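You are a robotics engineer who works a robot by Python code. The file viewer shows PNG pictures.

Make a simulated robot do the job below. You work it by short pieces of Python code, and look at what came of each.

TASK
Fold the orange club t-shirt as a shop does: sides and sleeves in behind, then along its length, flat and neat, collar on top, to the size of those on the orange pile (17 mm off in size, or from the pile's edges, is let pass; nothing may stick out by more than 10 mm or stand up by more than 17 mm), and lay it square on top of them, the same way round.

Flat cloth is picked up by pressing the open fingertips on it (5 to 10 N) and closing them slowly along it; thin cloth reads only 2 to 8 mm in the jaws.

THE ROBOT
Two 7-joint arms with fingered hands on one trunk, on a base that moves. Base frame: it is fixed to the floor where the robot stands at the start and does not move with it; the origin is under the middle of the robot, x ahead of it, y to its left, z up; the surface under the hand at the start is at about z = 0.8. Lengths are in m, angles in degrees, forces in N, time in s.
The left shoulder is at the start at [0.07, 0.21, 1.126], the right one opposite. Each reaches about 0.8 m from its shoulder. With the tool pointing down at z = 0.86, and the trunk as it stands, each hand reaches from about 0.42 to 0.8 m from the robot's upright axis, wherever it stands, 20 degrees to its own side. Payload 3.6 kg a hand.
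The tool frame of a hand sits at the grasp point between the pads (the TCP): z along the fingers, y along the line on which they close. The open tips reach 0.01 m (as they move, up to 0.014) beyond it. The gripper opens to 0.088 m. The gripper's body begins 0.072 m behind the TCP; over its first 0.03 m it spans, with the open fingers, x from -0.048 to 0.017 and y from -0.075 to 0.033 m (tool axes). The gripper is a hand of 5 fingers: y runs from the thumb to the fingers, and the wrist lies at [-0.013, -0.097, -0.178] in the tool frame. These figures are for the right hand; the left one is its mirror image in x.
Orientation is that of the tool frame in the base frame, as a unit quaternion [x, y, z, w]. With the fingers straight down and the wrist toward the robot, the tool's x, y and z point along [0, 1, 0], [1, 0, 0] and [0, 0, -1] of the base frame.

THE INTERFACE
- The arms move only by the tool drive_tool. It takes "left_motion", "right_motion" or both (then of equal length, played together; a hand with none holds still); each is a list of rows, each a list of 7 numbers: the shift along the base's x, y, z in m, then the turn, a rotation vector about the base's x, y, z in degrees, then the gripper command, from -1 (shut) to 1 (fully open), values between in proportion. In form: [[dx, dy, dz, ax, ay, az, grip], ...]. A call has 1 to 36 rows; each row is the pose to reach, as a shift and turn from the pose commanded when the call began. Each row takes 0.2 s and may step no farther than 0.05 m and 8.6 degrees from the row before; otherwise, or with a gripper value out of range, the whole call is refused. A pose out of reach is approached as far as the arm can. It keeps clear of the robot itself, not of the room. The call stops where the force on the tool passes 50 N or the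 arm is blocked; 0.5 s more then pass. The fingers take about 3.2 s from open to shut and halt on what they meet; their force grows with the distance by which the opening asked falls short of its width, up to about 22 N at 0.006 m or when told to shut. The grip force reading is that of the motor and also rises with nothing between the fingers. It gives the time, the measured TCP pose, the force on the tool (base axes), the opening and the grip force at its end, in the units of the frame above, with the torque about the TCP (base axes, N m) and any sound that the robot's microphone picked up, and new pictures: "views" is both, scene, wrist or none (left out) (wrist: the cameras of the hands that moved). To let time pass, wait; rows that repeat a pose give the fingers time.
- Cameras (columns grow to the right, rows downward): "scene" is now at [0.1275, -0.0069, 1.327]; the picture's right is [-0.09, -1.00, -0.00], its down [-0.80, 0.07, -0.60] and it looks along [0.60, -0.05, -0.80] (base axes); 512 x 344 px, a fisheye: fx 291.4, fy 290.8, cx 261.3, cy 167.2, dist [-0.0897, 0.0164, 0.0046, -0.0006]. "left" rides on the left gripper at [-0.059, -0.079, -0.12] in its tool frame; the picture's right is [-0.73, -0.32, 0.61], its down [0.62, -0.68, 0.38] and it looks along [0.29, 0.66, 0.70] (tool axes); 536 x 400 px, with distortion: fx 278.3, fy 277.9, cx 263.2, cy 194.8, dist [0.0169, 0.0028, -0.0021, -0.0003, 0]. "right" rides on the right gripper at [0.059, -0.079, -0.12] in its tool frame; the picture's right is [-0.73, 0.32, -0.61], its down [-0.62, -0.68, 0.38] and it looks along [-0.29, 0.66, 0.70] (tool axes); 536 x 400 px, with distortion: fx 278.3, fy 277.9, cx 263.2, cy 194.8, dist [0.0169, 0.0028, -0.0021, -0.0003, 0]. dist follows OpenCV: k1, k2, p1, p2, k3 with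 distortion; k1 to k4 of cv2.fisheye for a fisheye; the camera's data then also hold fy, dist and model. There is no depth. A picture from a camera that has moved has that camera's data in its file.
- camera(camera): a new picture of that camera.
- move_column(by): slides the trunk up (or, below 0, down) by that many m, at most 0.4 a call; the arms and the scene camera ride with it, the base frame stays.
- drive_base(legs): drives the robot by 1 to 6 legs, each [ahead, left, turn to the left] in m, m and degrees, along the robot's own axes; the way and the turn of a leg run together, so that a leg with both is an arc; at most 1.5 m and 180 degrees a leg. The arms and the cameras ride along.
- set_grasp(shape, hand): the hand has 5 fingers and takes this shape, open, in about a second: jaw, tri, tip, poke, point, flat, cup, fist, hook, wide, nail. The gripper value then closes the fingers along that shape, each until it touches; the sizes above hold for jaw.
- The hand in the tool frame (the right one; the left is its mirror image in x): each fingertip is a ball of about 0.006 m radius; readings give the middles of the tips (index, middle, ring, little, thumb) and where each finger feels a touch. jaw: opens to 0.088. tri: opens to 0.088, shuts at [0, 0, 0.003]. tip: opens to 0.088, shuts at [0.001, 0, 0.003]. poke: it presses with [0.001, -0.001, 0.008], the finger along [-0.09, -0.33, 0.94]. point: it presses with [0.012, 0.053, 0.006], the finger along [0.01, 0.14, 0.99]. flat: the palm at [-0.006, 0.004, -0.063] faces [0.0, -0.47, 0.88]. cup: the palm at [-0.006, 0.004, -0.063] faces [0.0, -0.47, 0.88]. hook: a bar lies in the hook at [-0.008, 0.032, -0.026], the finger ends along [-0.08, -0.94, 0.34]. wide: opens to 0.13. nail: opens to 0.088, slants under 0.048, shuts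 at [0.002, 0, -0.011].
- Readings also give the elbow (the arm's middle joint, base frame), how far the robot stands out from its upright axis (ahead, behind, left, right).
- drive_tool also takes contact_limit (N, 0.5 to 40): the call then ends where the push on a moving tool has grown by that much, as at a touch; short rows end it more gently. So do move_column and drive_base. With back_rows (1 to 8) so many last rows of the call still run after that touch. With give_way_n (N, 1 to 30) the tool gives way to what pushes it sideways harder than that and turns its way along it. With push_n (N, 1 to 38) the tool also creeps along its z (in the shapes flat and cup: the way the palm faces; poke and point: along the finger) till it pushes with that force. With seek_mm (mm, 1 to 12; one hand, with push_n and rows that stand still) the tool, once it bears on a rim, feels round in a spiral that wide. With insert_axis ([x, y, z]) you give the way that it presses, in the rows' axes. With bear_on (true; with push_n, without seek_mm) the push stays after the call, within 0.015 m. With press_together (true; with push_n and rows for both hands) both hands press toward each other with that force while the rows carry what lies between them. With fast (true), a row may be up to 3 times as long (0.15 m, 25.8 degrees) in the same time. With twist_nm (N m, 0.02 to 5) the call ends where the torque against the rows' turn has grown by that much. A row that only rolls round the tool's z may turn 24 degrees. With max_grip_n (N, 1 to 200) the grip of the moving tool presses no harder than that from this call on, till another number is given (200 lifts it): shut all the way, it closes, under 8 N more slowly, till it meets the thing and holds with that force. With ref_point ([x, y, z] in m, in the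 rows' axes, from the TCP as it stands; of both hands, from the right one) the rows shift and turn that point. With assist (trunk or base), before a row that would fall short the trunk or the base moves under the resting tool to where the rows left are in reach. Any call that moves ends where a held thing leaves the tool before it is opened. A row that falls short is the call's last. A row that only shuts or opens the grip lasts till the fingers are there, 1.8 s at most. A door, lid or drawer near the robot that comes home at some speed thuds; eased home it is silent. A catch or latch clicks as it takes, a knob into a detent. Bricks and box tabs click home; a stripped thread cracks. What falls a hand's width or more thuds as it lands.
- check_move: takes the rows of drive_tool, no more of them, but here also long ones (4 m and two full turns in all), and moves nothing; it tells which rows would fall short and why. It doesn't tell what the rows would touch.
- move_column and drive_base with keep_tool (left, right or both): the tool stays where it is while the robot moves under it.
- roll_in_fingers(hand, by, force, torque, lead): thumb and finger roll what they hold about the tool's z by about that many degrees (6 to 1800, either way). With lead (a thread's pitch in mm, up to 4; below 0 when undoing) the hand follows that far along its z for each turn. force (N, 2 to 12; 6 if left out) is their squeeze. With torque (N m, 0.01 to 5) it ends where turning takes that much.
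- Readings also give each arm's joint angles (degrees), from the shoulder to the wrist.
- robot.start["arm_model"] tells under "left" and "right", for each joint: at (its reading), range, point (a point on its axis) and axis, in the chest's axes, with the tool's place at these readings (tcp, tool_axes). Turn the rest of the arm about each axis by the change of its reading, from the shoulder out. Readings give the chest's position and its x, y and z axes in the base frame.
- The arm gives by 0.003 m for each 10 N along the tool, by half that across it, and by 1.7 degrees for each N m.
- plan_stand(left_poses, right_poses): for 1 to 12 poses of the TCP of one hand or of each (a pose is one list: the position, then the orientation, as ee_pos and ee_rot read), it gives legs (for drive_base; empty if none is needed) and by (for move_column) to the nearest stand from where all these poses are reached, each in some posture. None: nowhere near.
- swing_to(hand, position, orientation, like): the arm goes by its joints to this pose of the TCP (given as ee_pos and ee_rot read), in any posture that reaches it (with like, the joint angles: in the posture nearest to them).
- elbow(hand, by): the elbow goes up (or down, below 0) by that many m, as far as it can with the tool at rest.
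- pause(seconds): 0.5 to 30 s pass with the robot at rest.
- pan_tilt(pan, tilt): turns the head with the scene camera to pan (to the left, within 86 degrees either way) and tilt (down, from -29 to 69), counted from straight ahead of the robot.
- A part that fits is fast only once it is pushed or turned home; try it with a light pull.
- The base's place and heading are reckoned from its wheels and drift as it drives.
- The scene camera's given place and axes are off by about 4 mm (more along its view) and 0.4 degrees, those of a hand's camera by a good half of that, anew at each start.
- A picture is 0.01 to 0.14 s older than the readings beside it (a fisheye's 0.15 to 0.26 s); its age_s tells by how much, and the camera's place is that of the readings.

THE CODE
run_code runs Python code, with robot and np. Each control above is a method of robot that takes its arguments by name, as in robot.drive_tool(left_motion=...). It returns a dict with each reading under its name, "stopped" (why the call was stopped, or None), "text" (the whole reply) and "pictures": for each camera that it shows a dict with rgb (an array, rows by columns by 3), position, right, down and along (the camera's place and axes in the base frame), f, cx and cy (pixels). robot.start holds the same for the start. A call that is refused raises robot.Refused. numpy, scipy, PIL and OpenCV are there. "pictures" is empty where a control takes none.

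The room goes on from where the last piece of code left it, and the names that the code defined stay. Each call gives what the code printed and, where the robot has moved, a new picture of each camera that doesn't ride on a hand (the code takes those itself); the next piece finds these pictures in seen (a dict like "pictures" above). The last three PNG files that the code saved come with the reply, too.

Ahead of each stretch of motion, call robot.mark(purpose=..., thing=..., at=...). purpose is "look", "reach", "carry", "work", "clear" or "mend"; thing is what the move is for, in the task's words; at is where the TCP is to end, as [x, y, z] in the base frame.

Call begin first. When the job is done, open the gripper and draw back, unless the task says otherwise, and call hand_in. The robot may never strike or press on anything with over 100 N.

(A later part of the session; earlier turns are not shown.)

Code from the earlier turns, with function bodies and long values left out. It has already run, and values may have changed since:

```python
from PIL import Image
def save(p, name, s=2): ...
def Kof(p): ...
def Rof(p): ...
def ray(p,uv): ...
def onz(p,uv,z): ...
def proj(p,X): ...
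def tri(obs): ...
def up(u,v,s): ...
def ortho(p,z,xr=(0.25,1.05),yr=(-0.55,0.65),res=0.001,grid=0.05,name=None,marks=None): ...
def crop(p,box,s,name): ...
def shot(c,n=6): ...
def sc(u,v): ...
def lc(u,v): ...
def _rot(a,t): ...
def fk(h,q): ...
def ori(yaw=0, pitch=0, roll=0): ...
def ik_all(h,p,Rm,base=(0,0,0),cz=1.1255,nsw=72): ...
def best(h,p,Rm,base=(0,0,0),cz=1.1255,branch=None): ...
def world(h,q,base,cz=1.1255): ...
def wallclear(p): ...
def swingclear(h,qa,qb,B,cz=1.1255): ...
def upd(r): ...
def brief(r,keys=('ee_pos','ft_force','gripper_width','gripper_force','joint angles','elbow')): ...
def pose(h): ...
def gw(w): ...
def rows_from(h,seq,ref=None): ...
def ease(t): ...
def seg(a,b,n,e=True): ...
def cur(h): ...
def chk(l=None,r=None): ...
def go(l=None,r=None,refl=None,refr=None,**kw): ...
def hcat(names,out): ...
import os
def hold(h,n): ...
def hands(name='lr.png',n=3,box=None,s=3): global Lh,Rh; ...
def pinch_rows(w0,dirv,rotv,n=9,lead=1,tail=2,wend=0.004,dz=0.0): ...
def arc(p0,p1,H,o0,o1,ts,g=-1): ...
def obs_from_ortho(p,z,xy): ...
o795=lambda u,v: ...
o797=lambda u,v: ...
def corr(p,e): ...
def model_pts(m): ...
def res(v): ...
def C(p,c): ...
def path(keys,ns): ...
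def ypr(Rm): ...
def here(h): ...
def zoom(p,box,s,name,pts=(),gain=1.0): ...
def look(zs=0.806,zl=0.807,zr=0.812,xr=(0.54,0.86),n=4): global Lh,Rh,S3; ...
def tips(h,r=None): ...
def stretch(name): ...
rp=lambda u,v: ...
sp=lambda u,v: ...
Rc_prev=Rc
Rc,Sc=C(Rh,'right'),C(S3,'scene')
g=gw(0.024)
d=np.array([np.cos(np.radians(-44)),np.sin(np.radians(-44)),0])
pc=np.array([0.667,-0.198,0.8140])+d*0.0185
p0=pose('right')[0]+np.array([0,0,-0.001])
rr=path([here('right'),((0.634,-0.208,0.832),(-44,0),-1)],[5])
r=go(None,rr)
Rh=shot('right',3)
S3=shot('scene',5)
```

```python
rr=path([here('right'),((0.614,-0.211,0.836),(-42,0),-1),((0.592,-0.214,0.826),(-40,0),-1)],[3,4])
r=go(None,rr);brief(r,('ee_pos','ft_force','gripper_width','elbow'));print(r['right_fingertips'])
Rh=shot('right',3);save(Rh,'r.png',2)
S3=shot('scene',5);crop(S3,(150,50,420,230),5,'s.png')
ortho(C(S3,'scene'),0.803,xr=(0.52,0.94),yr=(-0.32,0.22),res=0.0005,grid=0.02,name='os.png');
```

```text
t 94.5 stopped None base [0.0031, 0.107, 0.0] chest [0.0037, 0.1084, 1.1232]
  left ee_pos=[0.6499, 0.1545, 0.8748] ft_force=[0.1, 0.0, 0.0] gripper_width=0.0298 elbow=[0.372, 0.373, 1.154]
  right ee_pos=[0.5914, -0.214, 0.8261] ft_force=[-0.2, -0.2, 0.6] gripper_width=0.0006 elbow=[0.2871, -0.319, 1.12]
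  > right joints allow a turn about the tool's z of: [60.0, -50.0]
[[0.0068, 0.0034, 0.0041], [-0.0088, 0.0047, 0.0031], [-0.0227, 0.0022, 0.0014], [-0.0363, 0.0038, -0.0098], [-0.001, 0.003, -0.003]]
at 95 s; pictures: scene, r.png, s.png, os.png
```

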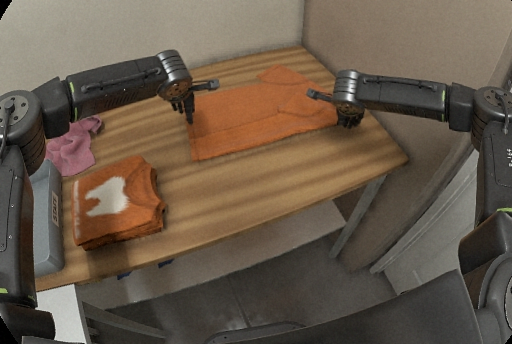

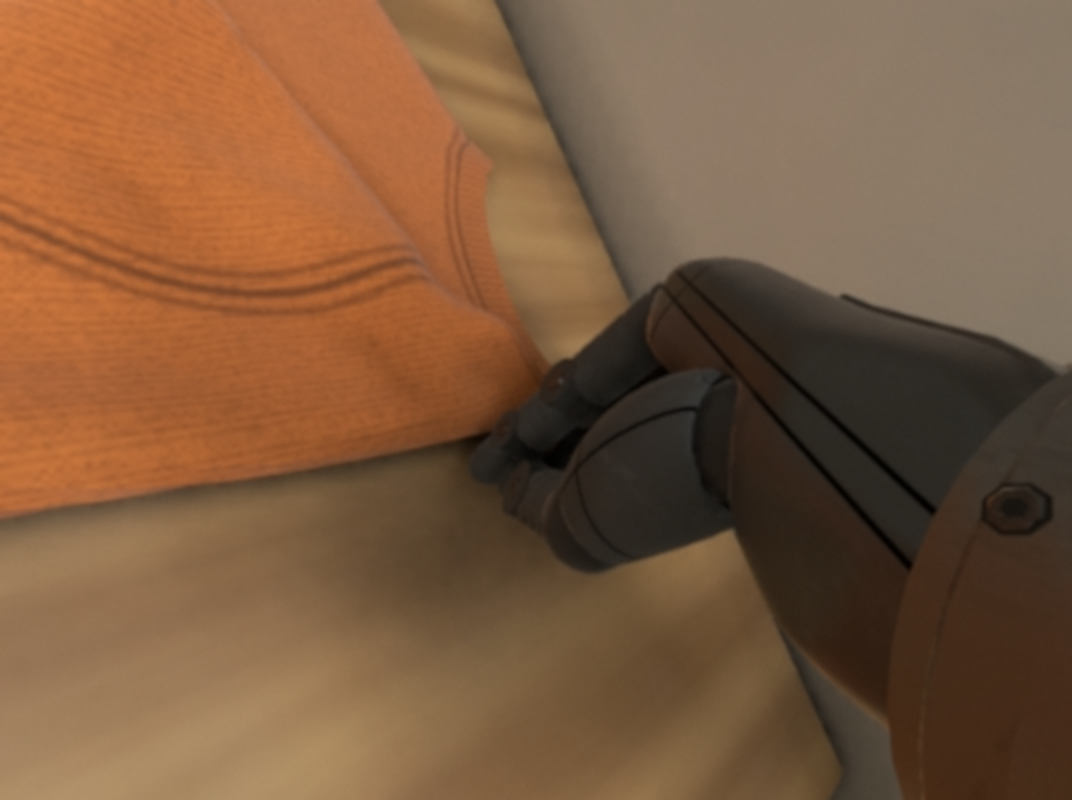

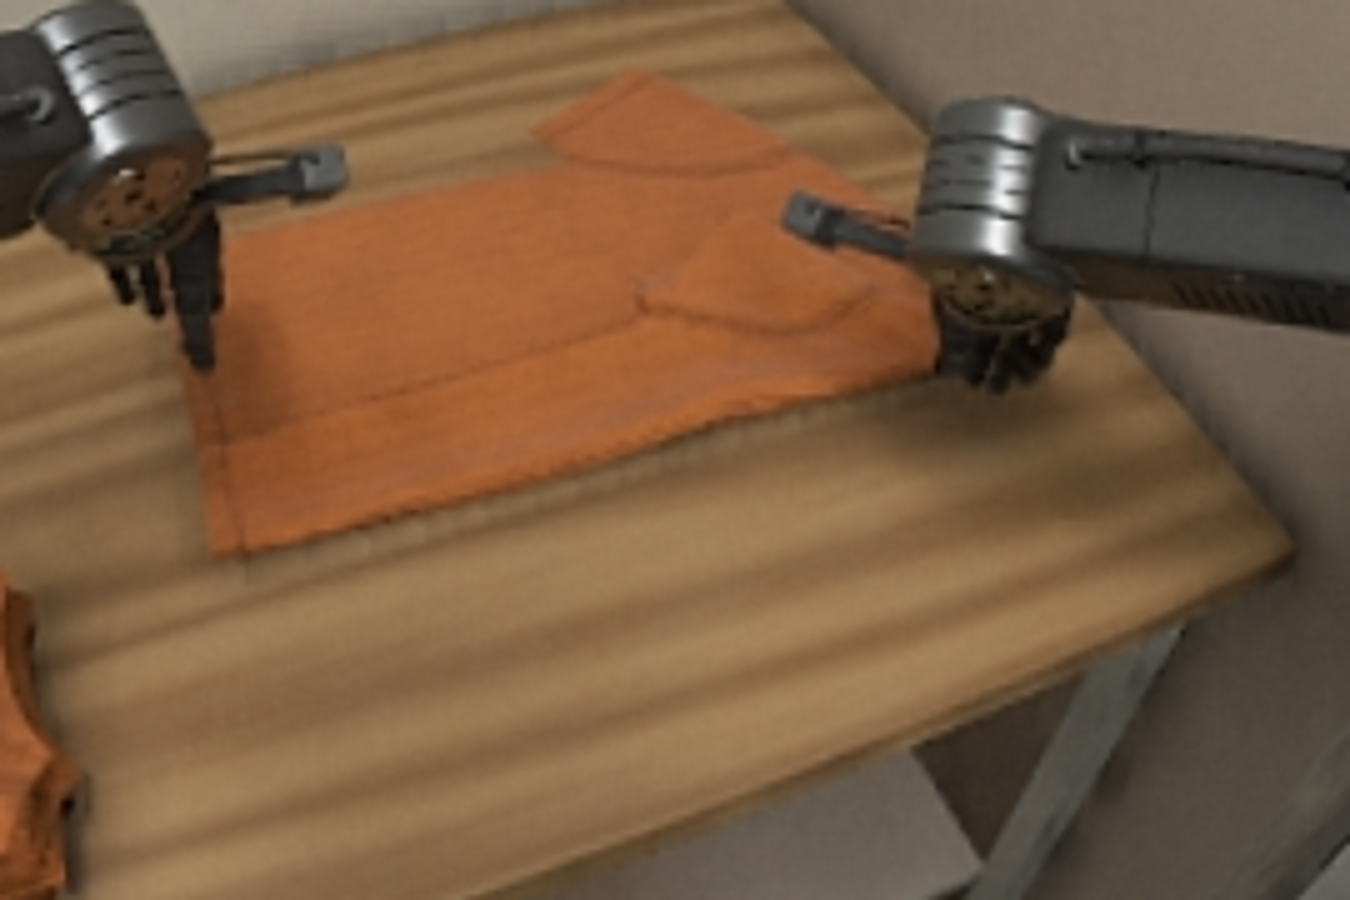

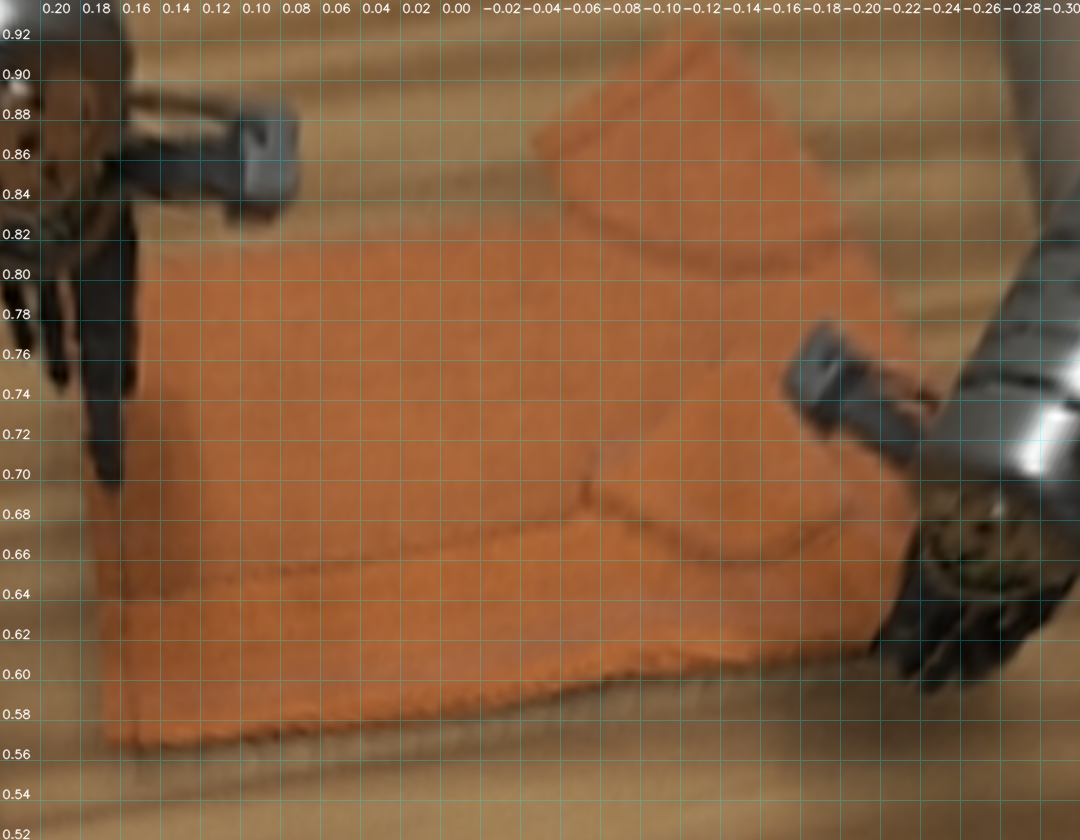

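```python
robot.mark(purpose='mend',thing='tip of the near sleeve',at=[0.75,-0.128,0.85])
rr=path([here('right'),((0.585,-0.222,0.855),(-30,0),gw(0.015)),((0.565,-0.245,0.872),(-6,0),gw(0.034))],[3,5])
print(chk(None,rr))
r=go(None,rr);brief(r,('ee_pos','gripper_width','elbow'))
r=upd(robot.drive_base(legs=[[0.139,0.034,9]]));brief(r,('ee_pos','ee_rot','elbow'));print(r['stands out'])
r=upd(robot.pan_tilt(pan=-22,tilt=55))
S3=shot('scene',8);Rh=shot('right',5);Lh=shot('left',4)
ortho(C(S3,'scene'),0.803,xr=(0.52,0.96),yr=(-0.32,0.26),res=0.0005,grid=0.02,name='os.png');save(Rh,'r.png',2)
```

```text
every row is in reach
right fingertips at the last pose, as now bent (base frame): [[0.57, -0.238, 0.868], [0.568, -0.254, 0.869], [0.565, -0.268, 0.871], [0.565, -0.281, 0.882], [0.568, -0.246, 0.875]]
t 96.7 stopped None base [0.0031, 0.107, 0.0] chest [0.0034, 0.108, 1.1244]
  left ee_pos=[0.6498, 0.1544, 0.8748] gripper_width=0.0298 elbow=[0.372, 0.372, 1.154]
  right ee_pos=[0.5656, -0.2446, 0.872] gripper_width=0.0312 elbow=[0.215, -0.372, 1.138]
  > right joints allow a turn about the tool's z of: [90.0, -100.0]
t 98.9 stopped None base [0.1323, 0.1505, 9.1] chest [0.1377, 0.153, 1.1244]
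  left ee_pos=[0.7692, 0.2992, 0.8753] ee_rot=[0.65, 0.76, -0.021, -0.018] elbow=[0.461, 0.472, 1.154]
  right ee_pos=[0.7479, -0.1086, 0.8727] ee_rot=[0.688, 0.726, 0.003, 0.001] elbow=[0.421, -0.289, 1.138]
[0.7, 0.27, 0.34, 0.55]
at 100 s; pictures: scene, os.png, r.png
```

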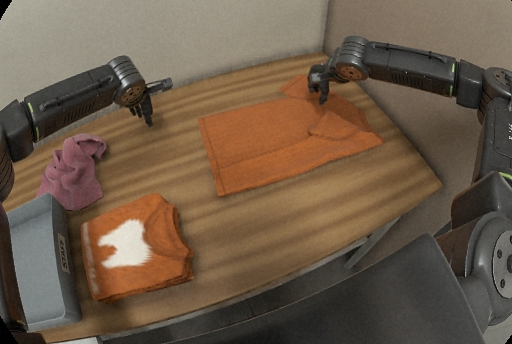

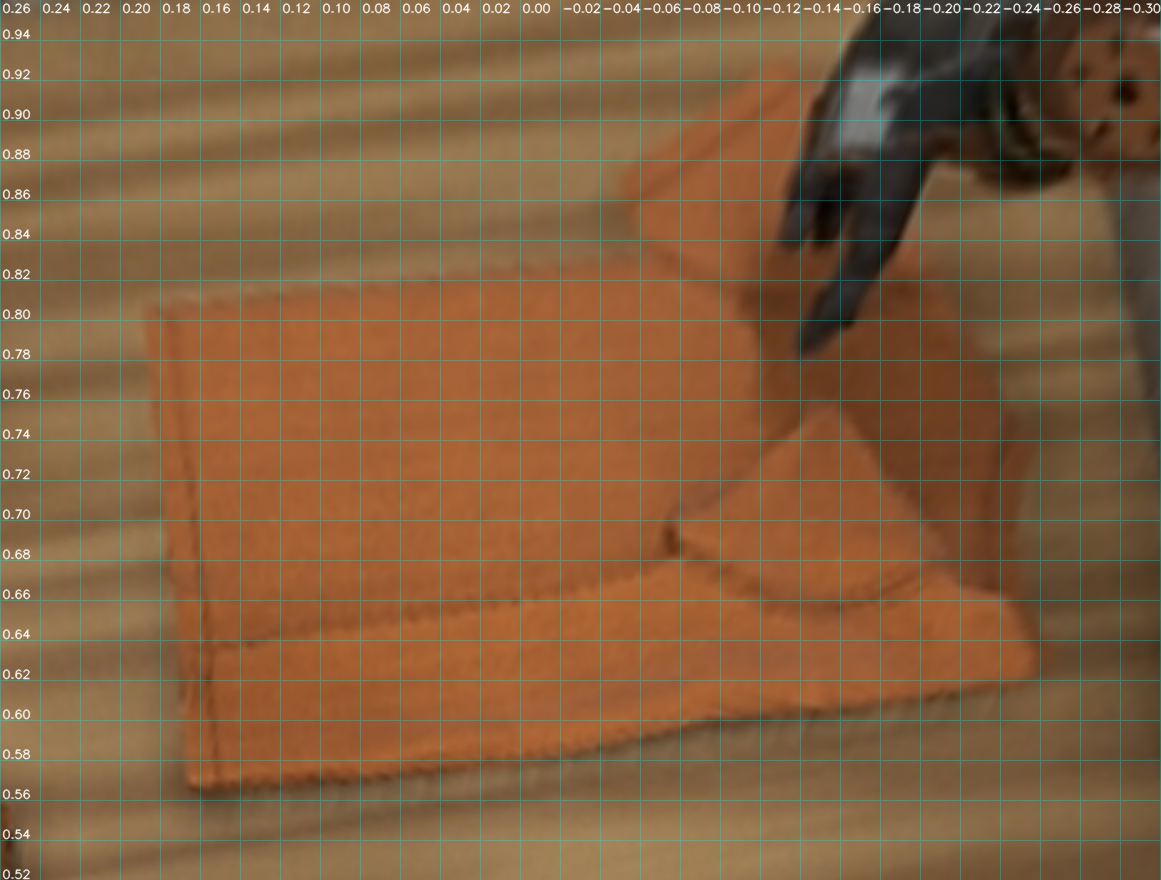

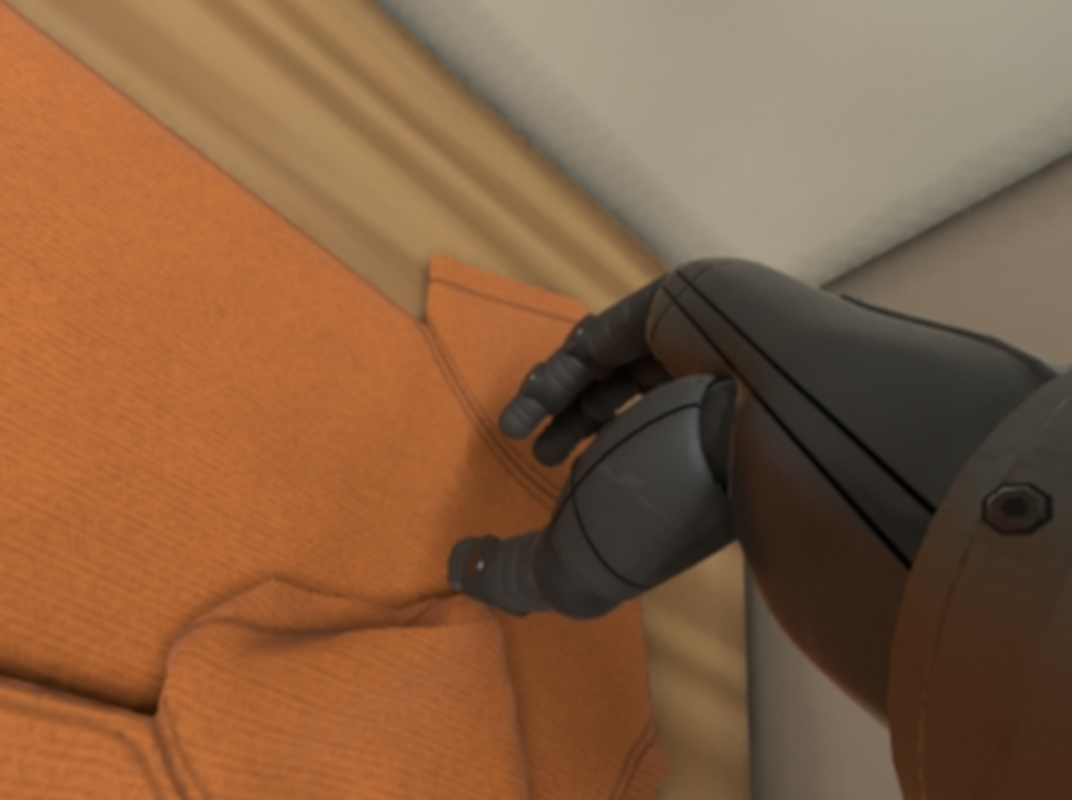

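```python
Rh=shot('right',6);S3=shot('scene',10);Rc,Sc=C(Rh,'right'),C(S3,'scene');S4=Sc
ortho(Rc,0.812,xr=(0.64,0.88),yr=(-0.26,-0.02),res=0.0003,grid=0.02,name='a.png')
ortho(Sc,0.812,xr=(0.64,0.88),yr=(-0.26,-0.02),res=0.0003,grid=0.02,name='b.png')
hcat(['a.png','b.png'],'o.png');os.remove('a.png');os.remove('b.png')
zoom(Rc,(60,250,300,400),6,'z.png',[],1.0)
print(Rc['position'],Sc['position'])
```

```text
[ 0.66507701 -0.05264838  0.9944529 ] [0.26016994 0.14572496 1.32741007]
at 100 s; pictures: o.png, z.png
```

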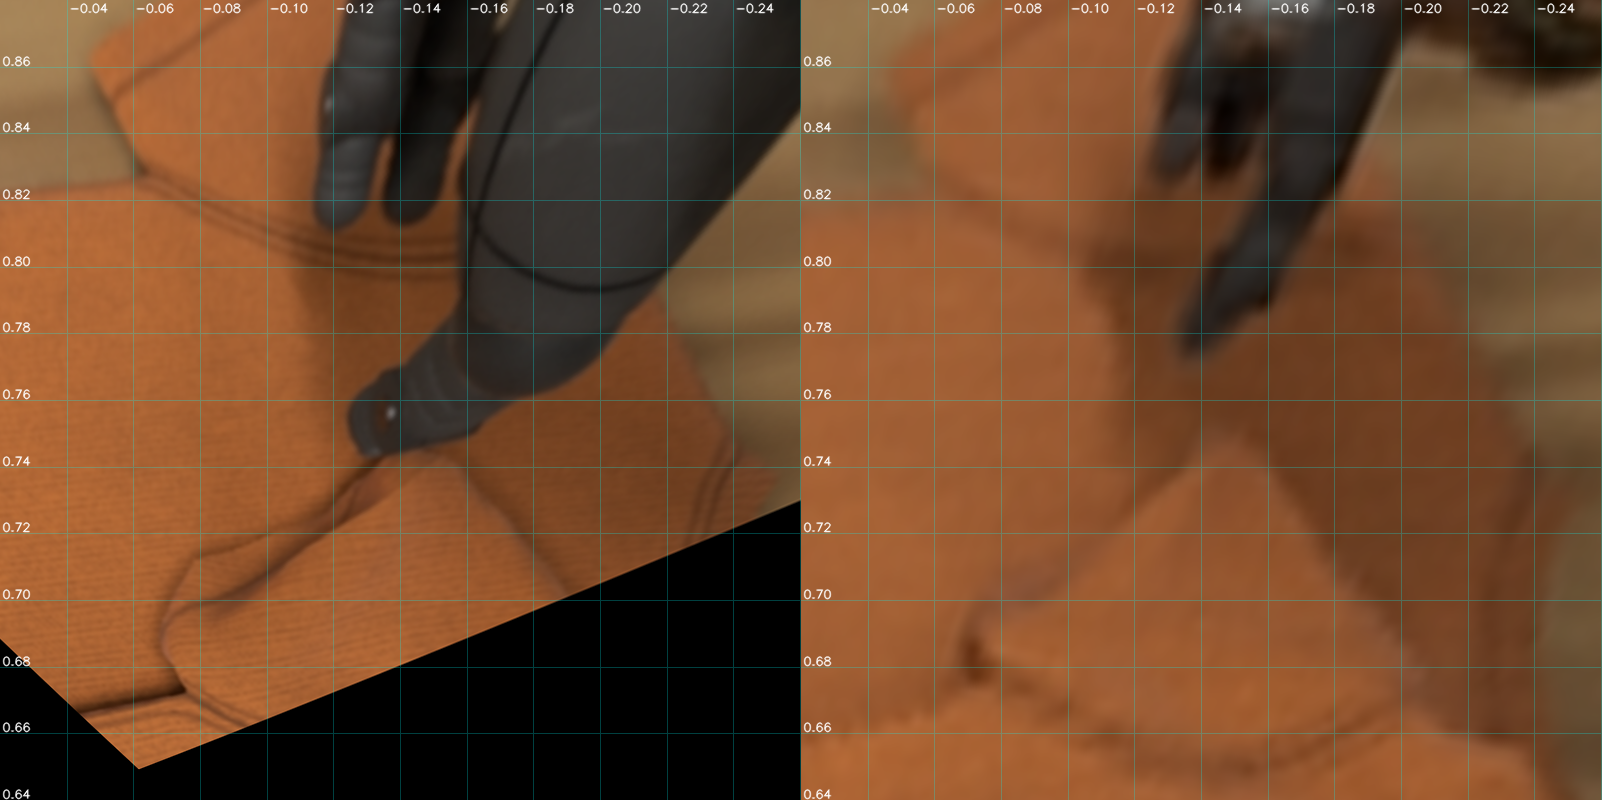

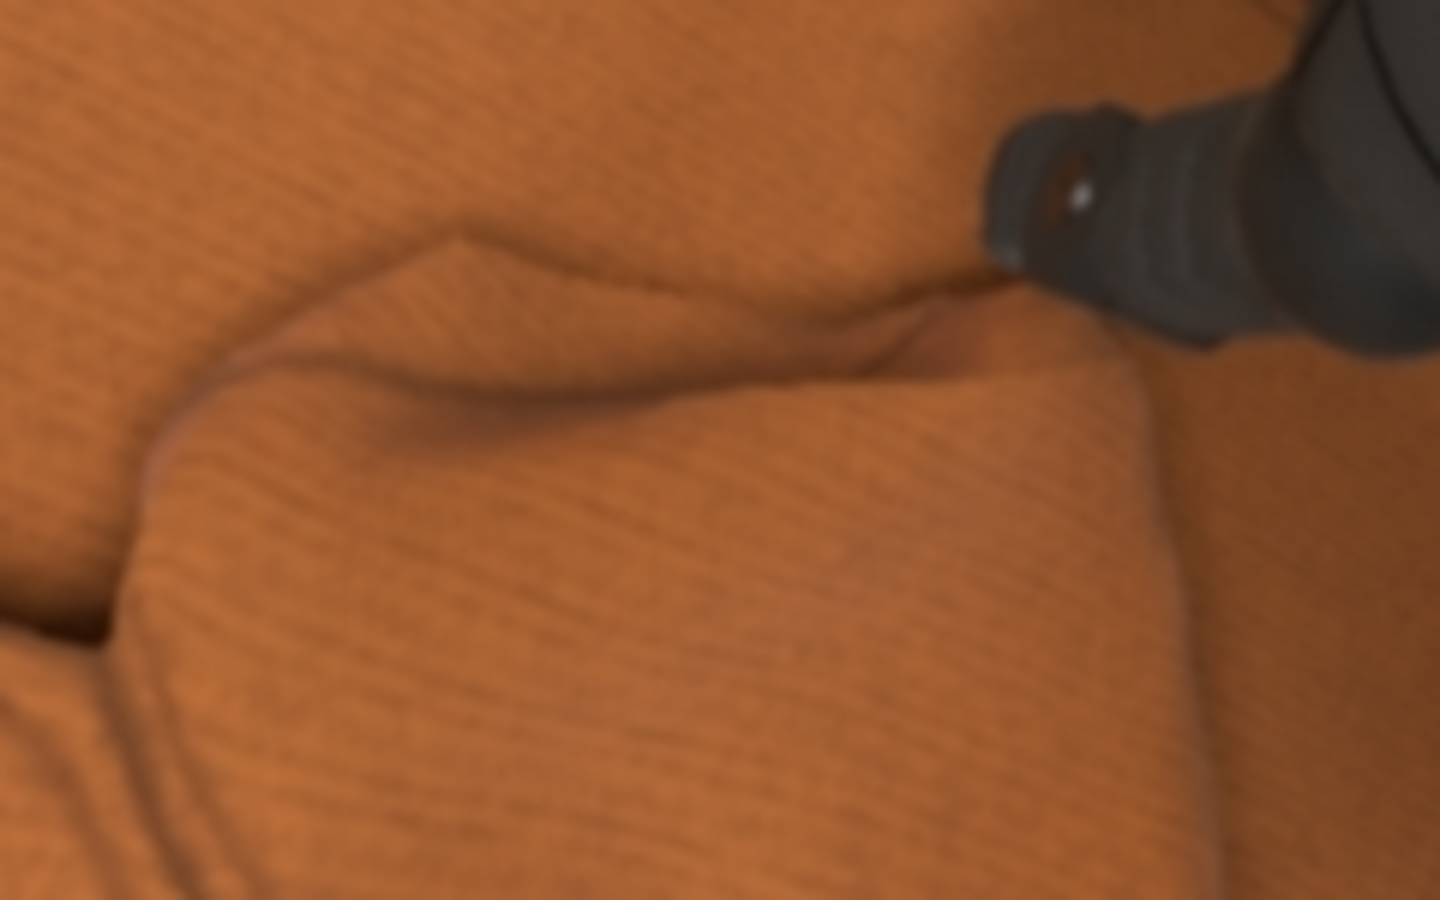

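```python
d=np.array([np.cos(np.radians(-10)),np.sin(np.radians(-10)),0]);g=gw(0.034)
pc=np.array([0.709,-0.142,0.8138])+d*0.023
rr=path([here('right'),(pc+[0,0,0.022],(-9,-1),g),(pc,(-10,-1.5),g)],[4,3])
l=path([here('left'),((0.79,0.20,0.875),(6,0),gw(0.034))],[7])
print(chk(l,rr))
r=go(l,rr);brief(r,('ee_pos','ft_force','gripper_width','elbow'));print(tips('right'))
Rh=shot('right',2);zoom(C(Rh,'right'),(100,140,340,380),3,'a.png',[],1.3);Image.open('a.png').save('z.png')
```

```text
every row is in reach
left fingertips at the last pose, as now bent (base frame): [[0.811, 0.197, 0.872], [0.81, 0.211, 0.872], [0.809, 0.225, 0.874], [0.809, 0.238, 0.885], [0.769, 0.199, 0.873]]
right fingertips at the last pose, as now bent (base frame): [[0.755, -0.145, 0.809], [0.752, -0.16, 0.809], [0.75, -0.173, 0.812], [0.75, -0.186, 0.823], [0.709, -0.142, 0.812]]
t 102.0 stopped None base [0.1323, 0.1505, 9.1] chest [0.1382, 0.1526, 1.1247]
  left ee_pos=[0.7902, 0.2001, 0.8752] ft_force=[0.0, 0.2, -0.3] gripper_width=0.0338 elbow=[0.479, 0.389, 1.138]
  right ee_pos=[0.7314, -0.1459, 0.8143] ft_force=[0.1, 0.5, 1.3] gripper_width=0.0314 elbow=[0.415, -0.294, 1.118]
  > left joints allow a turn about the tool's z of: [70.0, -40.0]
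  > right joints allow a turn about the tool's z of: [90.0, -30.0]
[[ 0.7544 -0.1446  0.8104]
 [ 0.7526 -0.1596  0.8098]
 [ 0.7504 -0.1732  0.8121]
 [ 0.7502 -0.1857  0.8228]
 [ 0.7087 -0.1416  0.8109]]
at 102 s; pictures: scene, a.png, z.png
```

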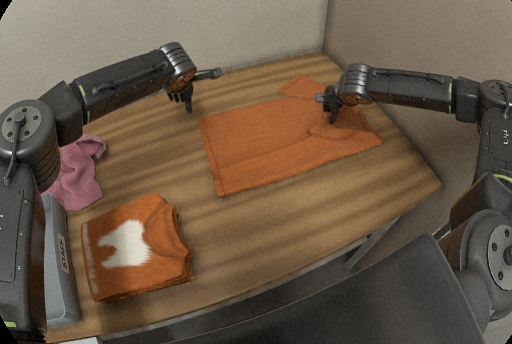

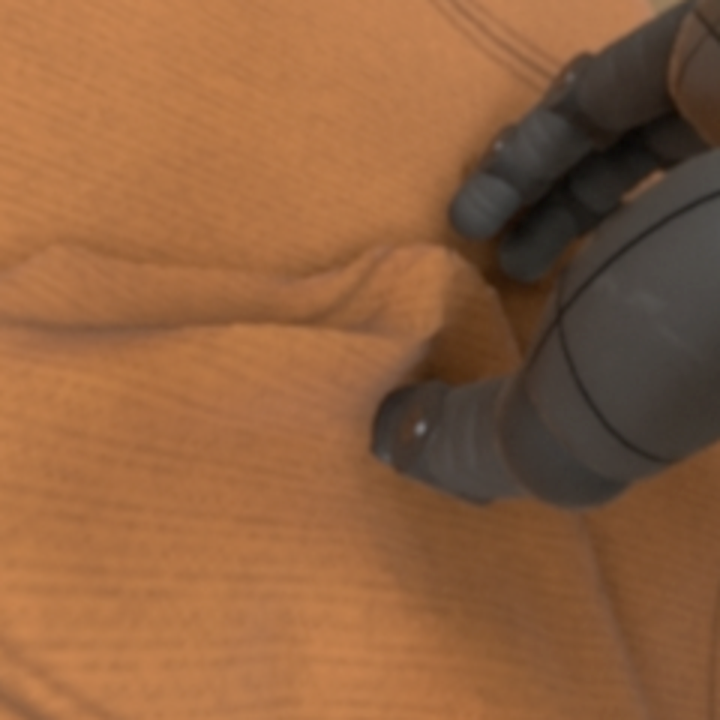

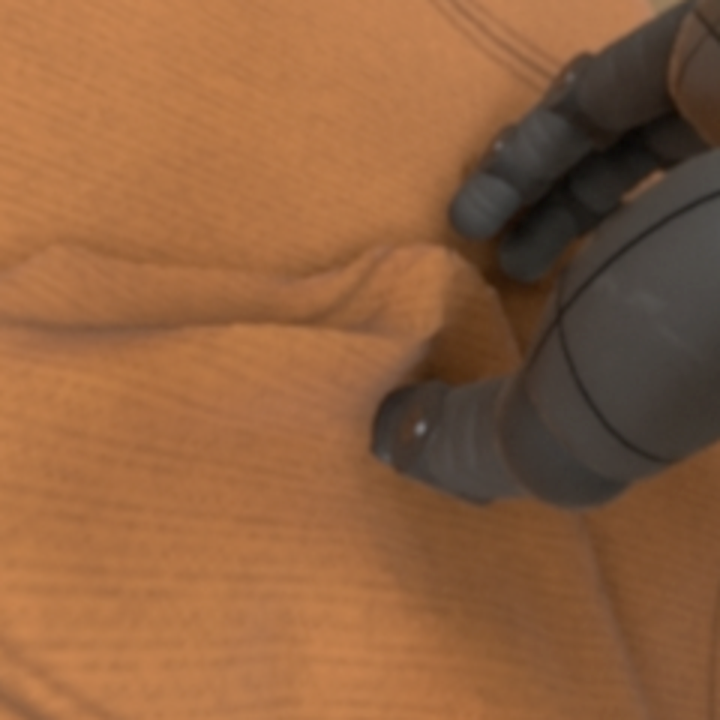

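```python
p0=pose('right')[0]+np.array([0,0,-0.0008])
rr=[]
for i in range(1,10):
    w=0.032*(1-i/9);rr.append((p0-d*(0.032-max(w,0.005))/2*0.85,ori(-10,-1.5+2.5*min(1,i/4)),gw(w)))
rr+=[rr[-1]]*2
r=go(None,rr);brief(r,('ee_pos','ft_force','gripper_width'))
if not r['stopped']:
    rr=path([here('right'),((0.715,-0.146,0.842),(-8,0),-1)],[3])
    r=go(None,rr);brief(r,('ee_pos','ft_force','gripper_width'))
Rh=shot('right',2);save(Rh,'r.png',2)
S3=shot('scene',3);crop(S3,(180,50,450,230),5,'s.png')
```

```text
t 105.0 stopped None base [0.1323, 0.1505, 9.1] chest [0.1381, 0.1527, 1.1247]
  left ee_pos=[0.7899, 0.1998, 0.8751] ft_force=[0.2, 0.1, -0.2] gripper_width=0.0338
  right ee_pos=[0.7204, -0.1441, 0.8134] ft_force=[0.8, 0.4, 0.9] gripper_width=0.002
  > right joints allow a turn about the tool's z of: [100.0, -30.0]
t 106.3 stopped None base [0.1323, 0.1505, 9.1] chest [0.1382, 0.1526, 1.1247]
  left ee_pos=[0.7901, 0.1999, 0.875] ft_force=[-0.1, 0.2, -0.1] gripper_width=0.0338
  right ee_pos=[0.7146, -0.1458, 0.8417] ft_force=[0.0, 0.6, -0.4] gripper_width=0.0002
  > right joints allow a turn about the tool's z of: [90.0, -30.0]
at 106 s; pictures: scene, r.png, s.png
```

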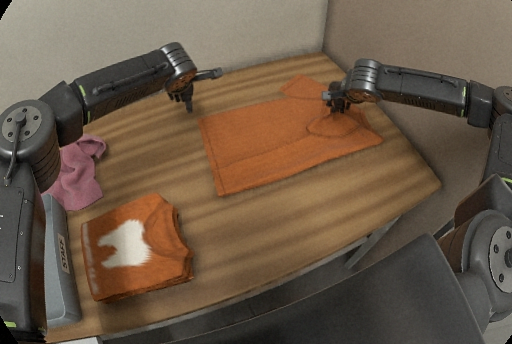

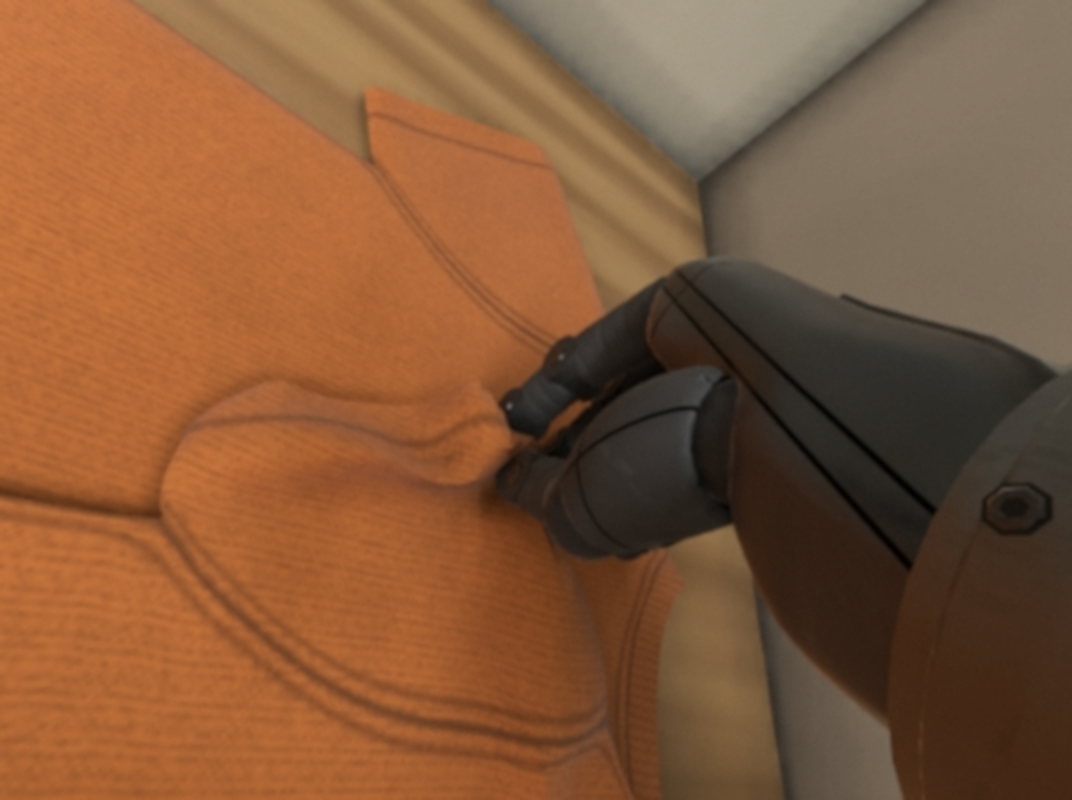

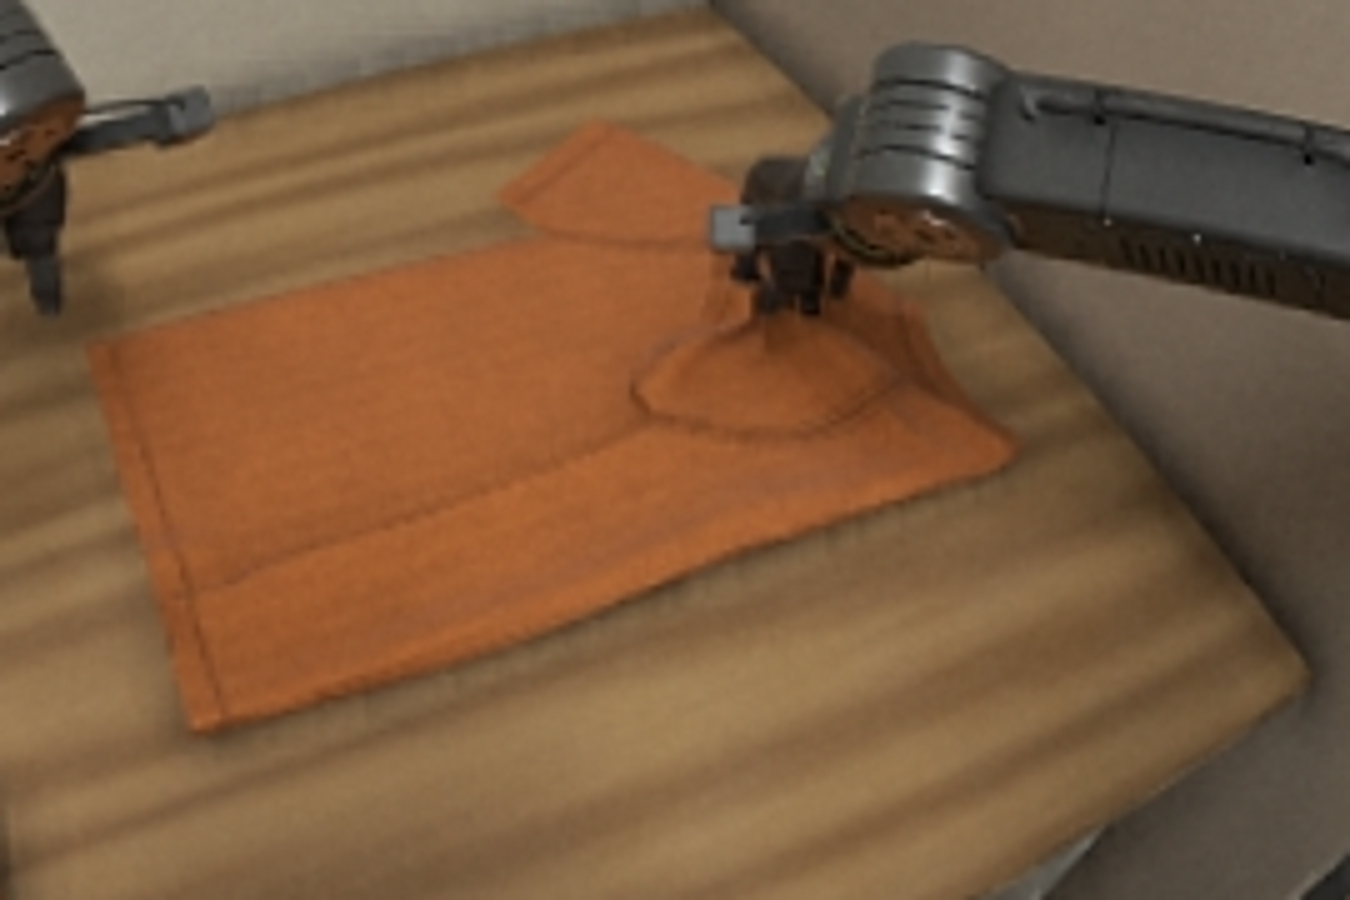

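```python
robot.mark(purpose='mend',thing='stand the near side up to lay it anew',at=[0.562,-0.152,0.896])
rr=path([here('right'),((0.685,-0.146,0.878),(-4,-5),-1),((0.63,-0.148,0.902),(2,-11),-1),((0.562,-0.152,0.896),(6,-16),-1)],[3,3,5])
print(chk(None,rr))
r=go(None,rr);brief(r,('ee_pos','ft_force','gripper_width','elbow'))
Rh=shot('right',2);save(Rh,'r.png',2)
S3=shot('scene',4);crop(S3,(180,50,450,230),5,'s.png')
ortho(C(S3,'scene'),0.805,xr=(0.52,0.96),yr=(-0.32,0.26),res=0.0005,grid=0.02,name='os.png');
```

```text
every row is in reach
right fingertips at the last pose, as now bent (base frame): [[0.569, -0.143, 0.89], [0.567, -0.161, 0.892], [0.565, -0.175, 0.895], [0.571, -0.187, 0.905], [0.567, -0.152, 0.897]]
t 109.0 stopped None base [0.1323, 0.1505, 9.1] chest [0.1373, 0.1525, 1.1247]
  left ee_pos=[0.7898, 0.1998, 0.8752] ft_force=[0.1, 0.1, 0.1] gripper_width=0.0338 elbow=[0.479, 0.389, 1.137]
  right ee_pos=[0.5627, -0.1521, 0.8959] ft_force=[0.4, 0.6, -0.5] gripper_width=0.0002 elbow=[0.284, -0.347, 1.116]
  > right joints allow a turn about the tool's z of: [20.0, -90.0]
at 109 s; pictures: scene, r.png, s.png, os.png
```

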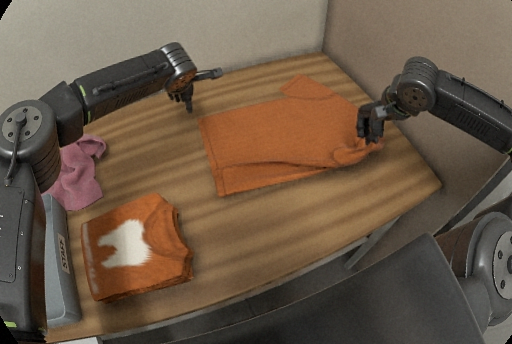

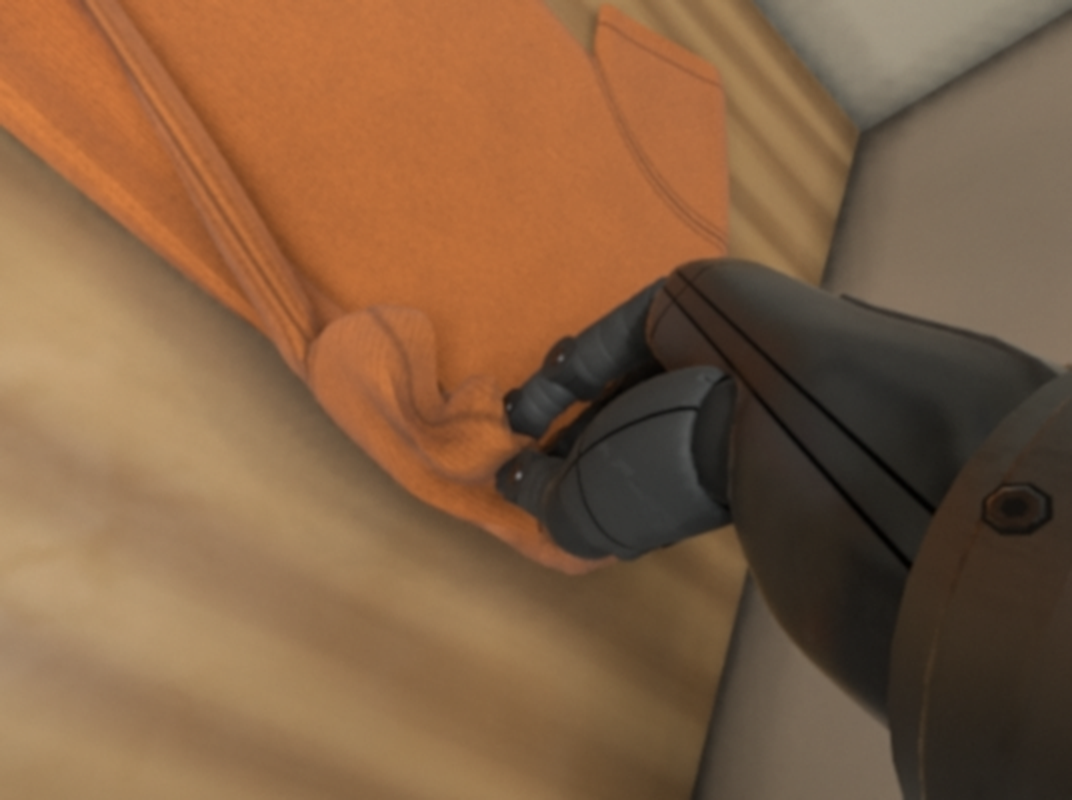

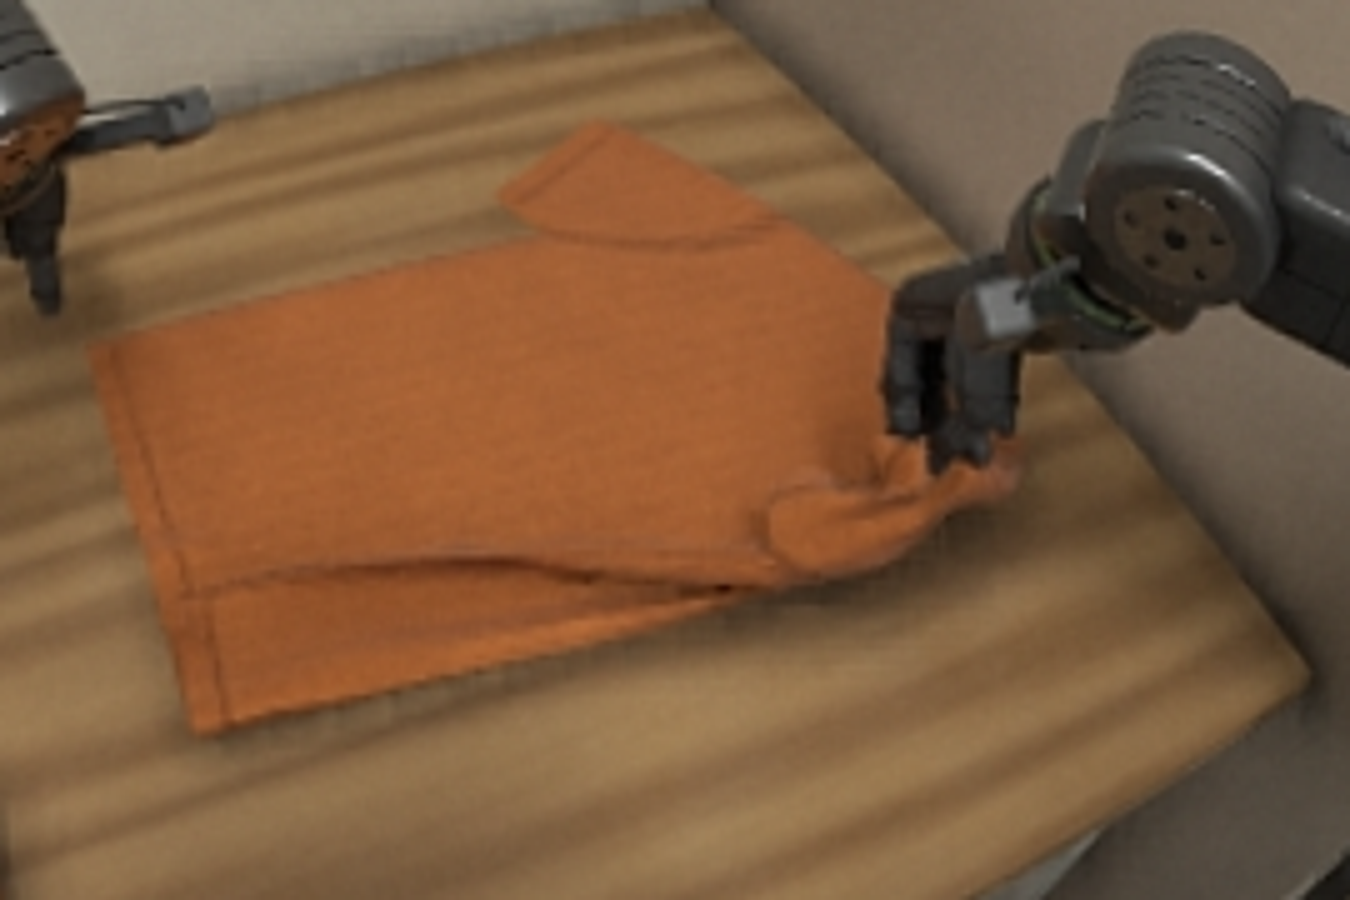

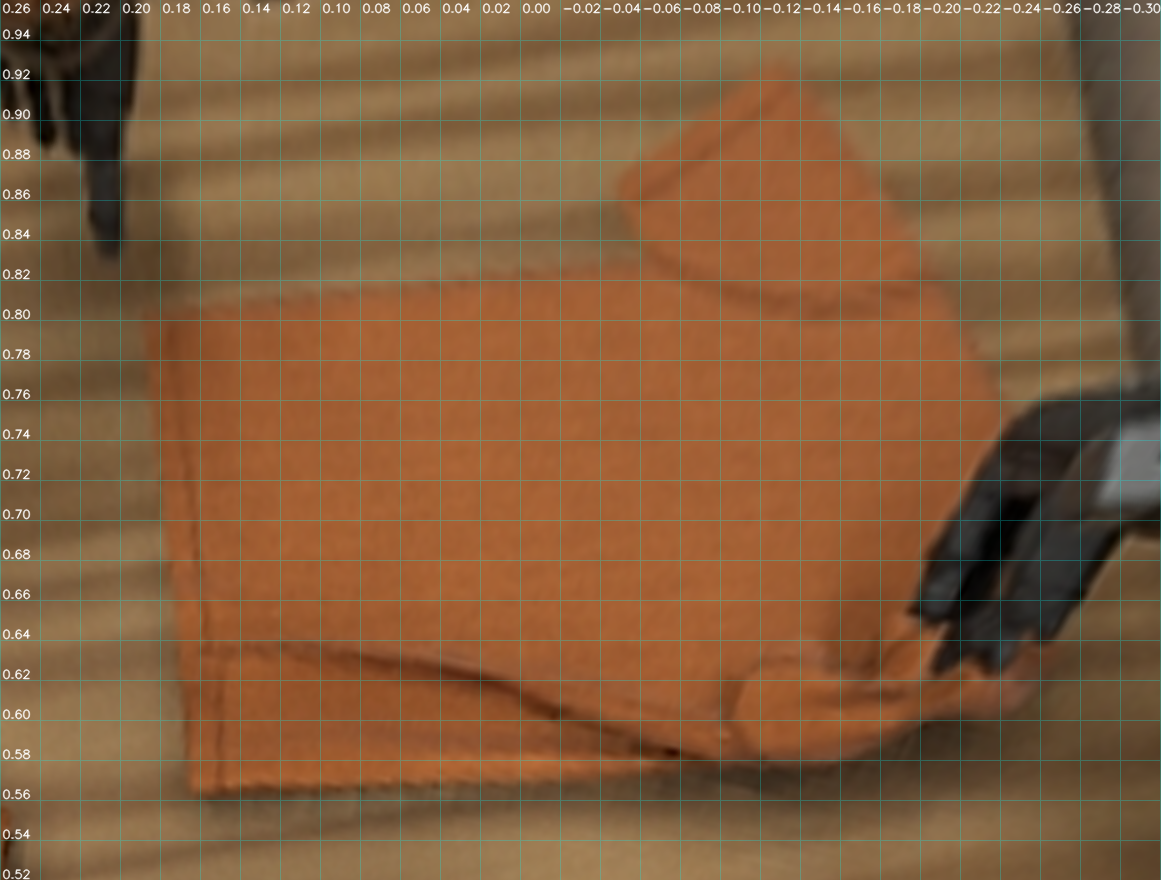

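```python
robot.mark(purpose='mend',thing='lay the near side of the orange t-shirt anew',at=[0.678,-0.149,0.822])
rr=path([here('right'),((0.595,-0.153,0.902),(5,-13),-1),((0.645,-0.152,0.882),(0,-8),-1),((0.668,-0.150,0.845),(-4,-4),-1)],[4,4,4])
r=go(None,rr);brief(r,('ee_pos','ft_force','gripper_width','elbow'))
def dline(dd,y0=0.19,y1=-0.28):
    return [(0.807-(dd-0.101*(0.19-y))/0.995,y) for y in (y0,y1)]
Rh=shot('right',2);save(Rh,'r.png',2)
S3=shot('scene',4);crop(S3,(180,50,450,230),5,'s.png')
ortho(C(S3,'scene'),0.805,xr=(0.52,0.96),yr=(-0.32,0.26),res=0.0005,grid=0.02,name='os.png',marks=[dline(0.254),dline(0)]);
```

```text
t 112.4 stopped None base [0.1323, 0.1505, 9.1] chest [0.138, 0.1525, 1.1247]
  left ee_pos=[0.7899, 0.1997, 0.8751] ft_force=[0.0, 0.0, 0.0] gripper_width=0.0338 elbow=[0.479, 0.389, 1.138]
  right ee_pos=[0.6672, -0.1497, 0.8447] ft_force=[-0.9, -0.5, 0.7] gripper_width=0.0002 elbow=[0.358, -0.326, 1.117]
  > right joints allow a turn about the tool's z of: [80.0, -110.0]
at 113 s; pictures: scene, r.png, s.png, os.png
```

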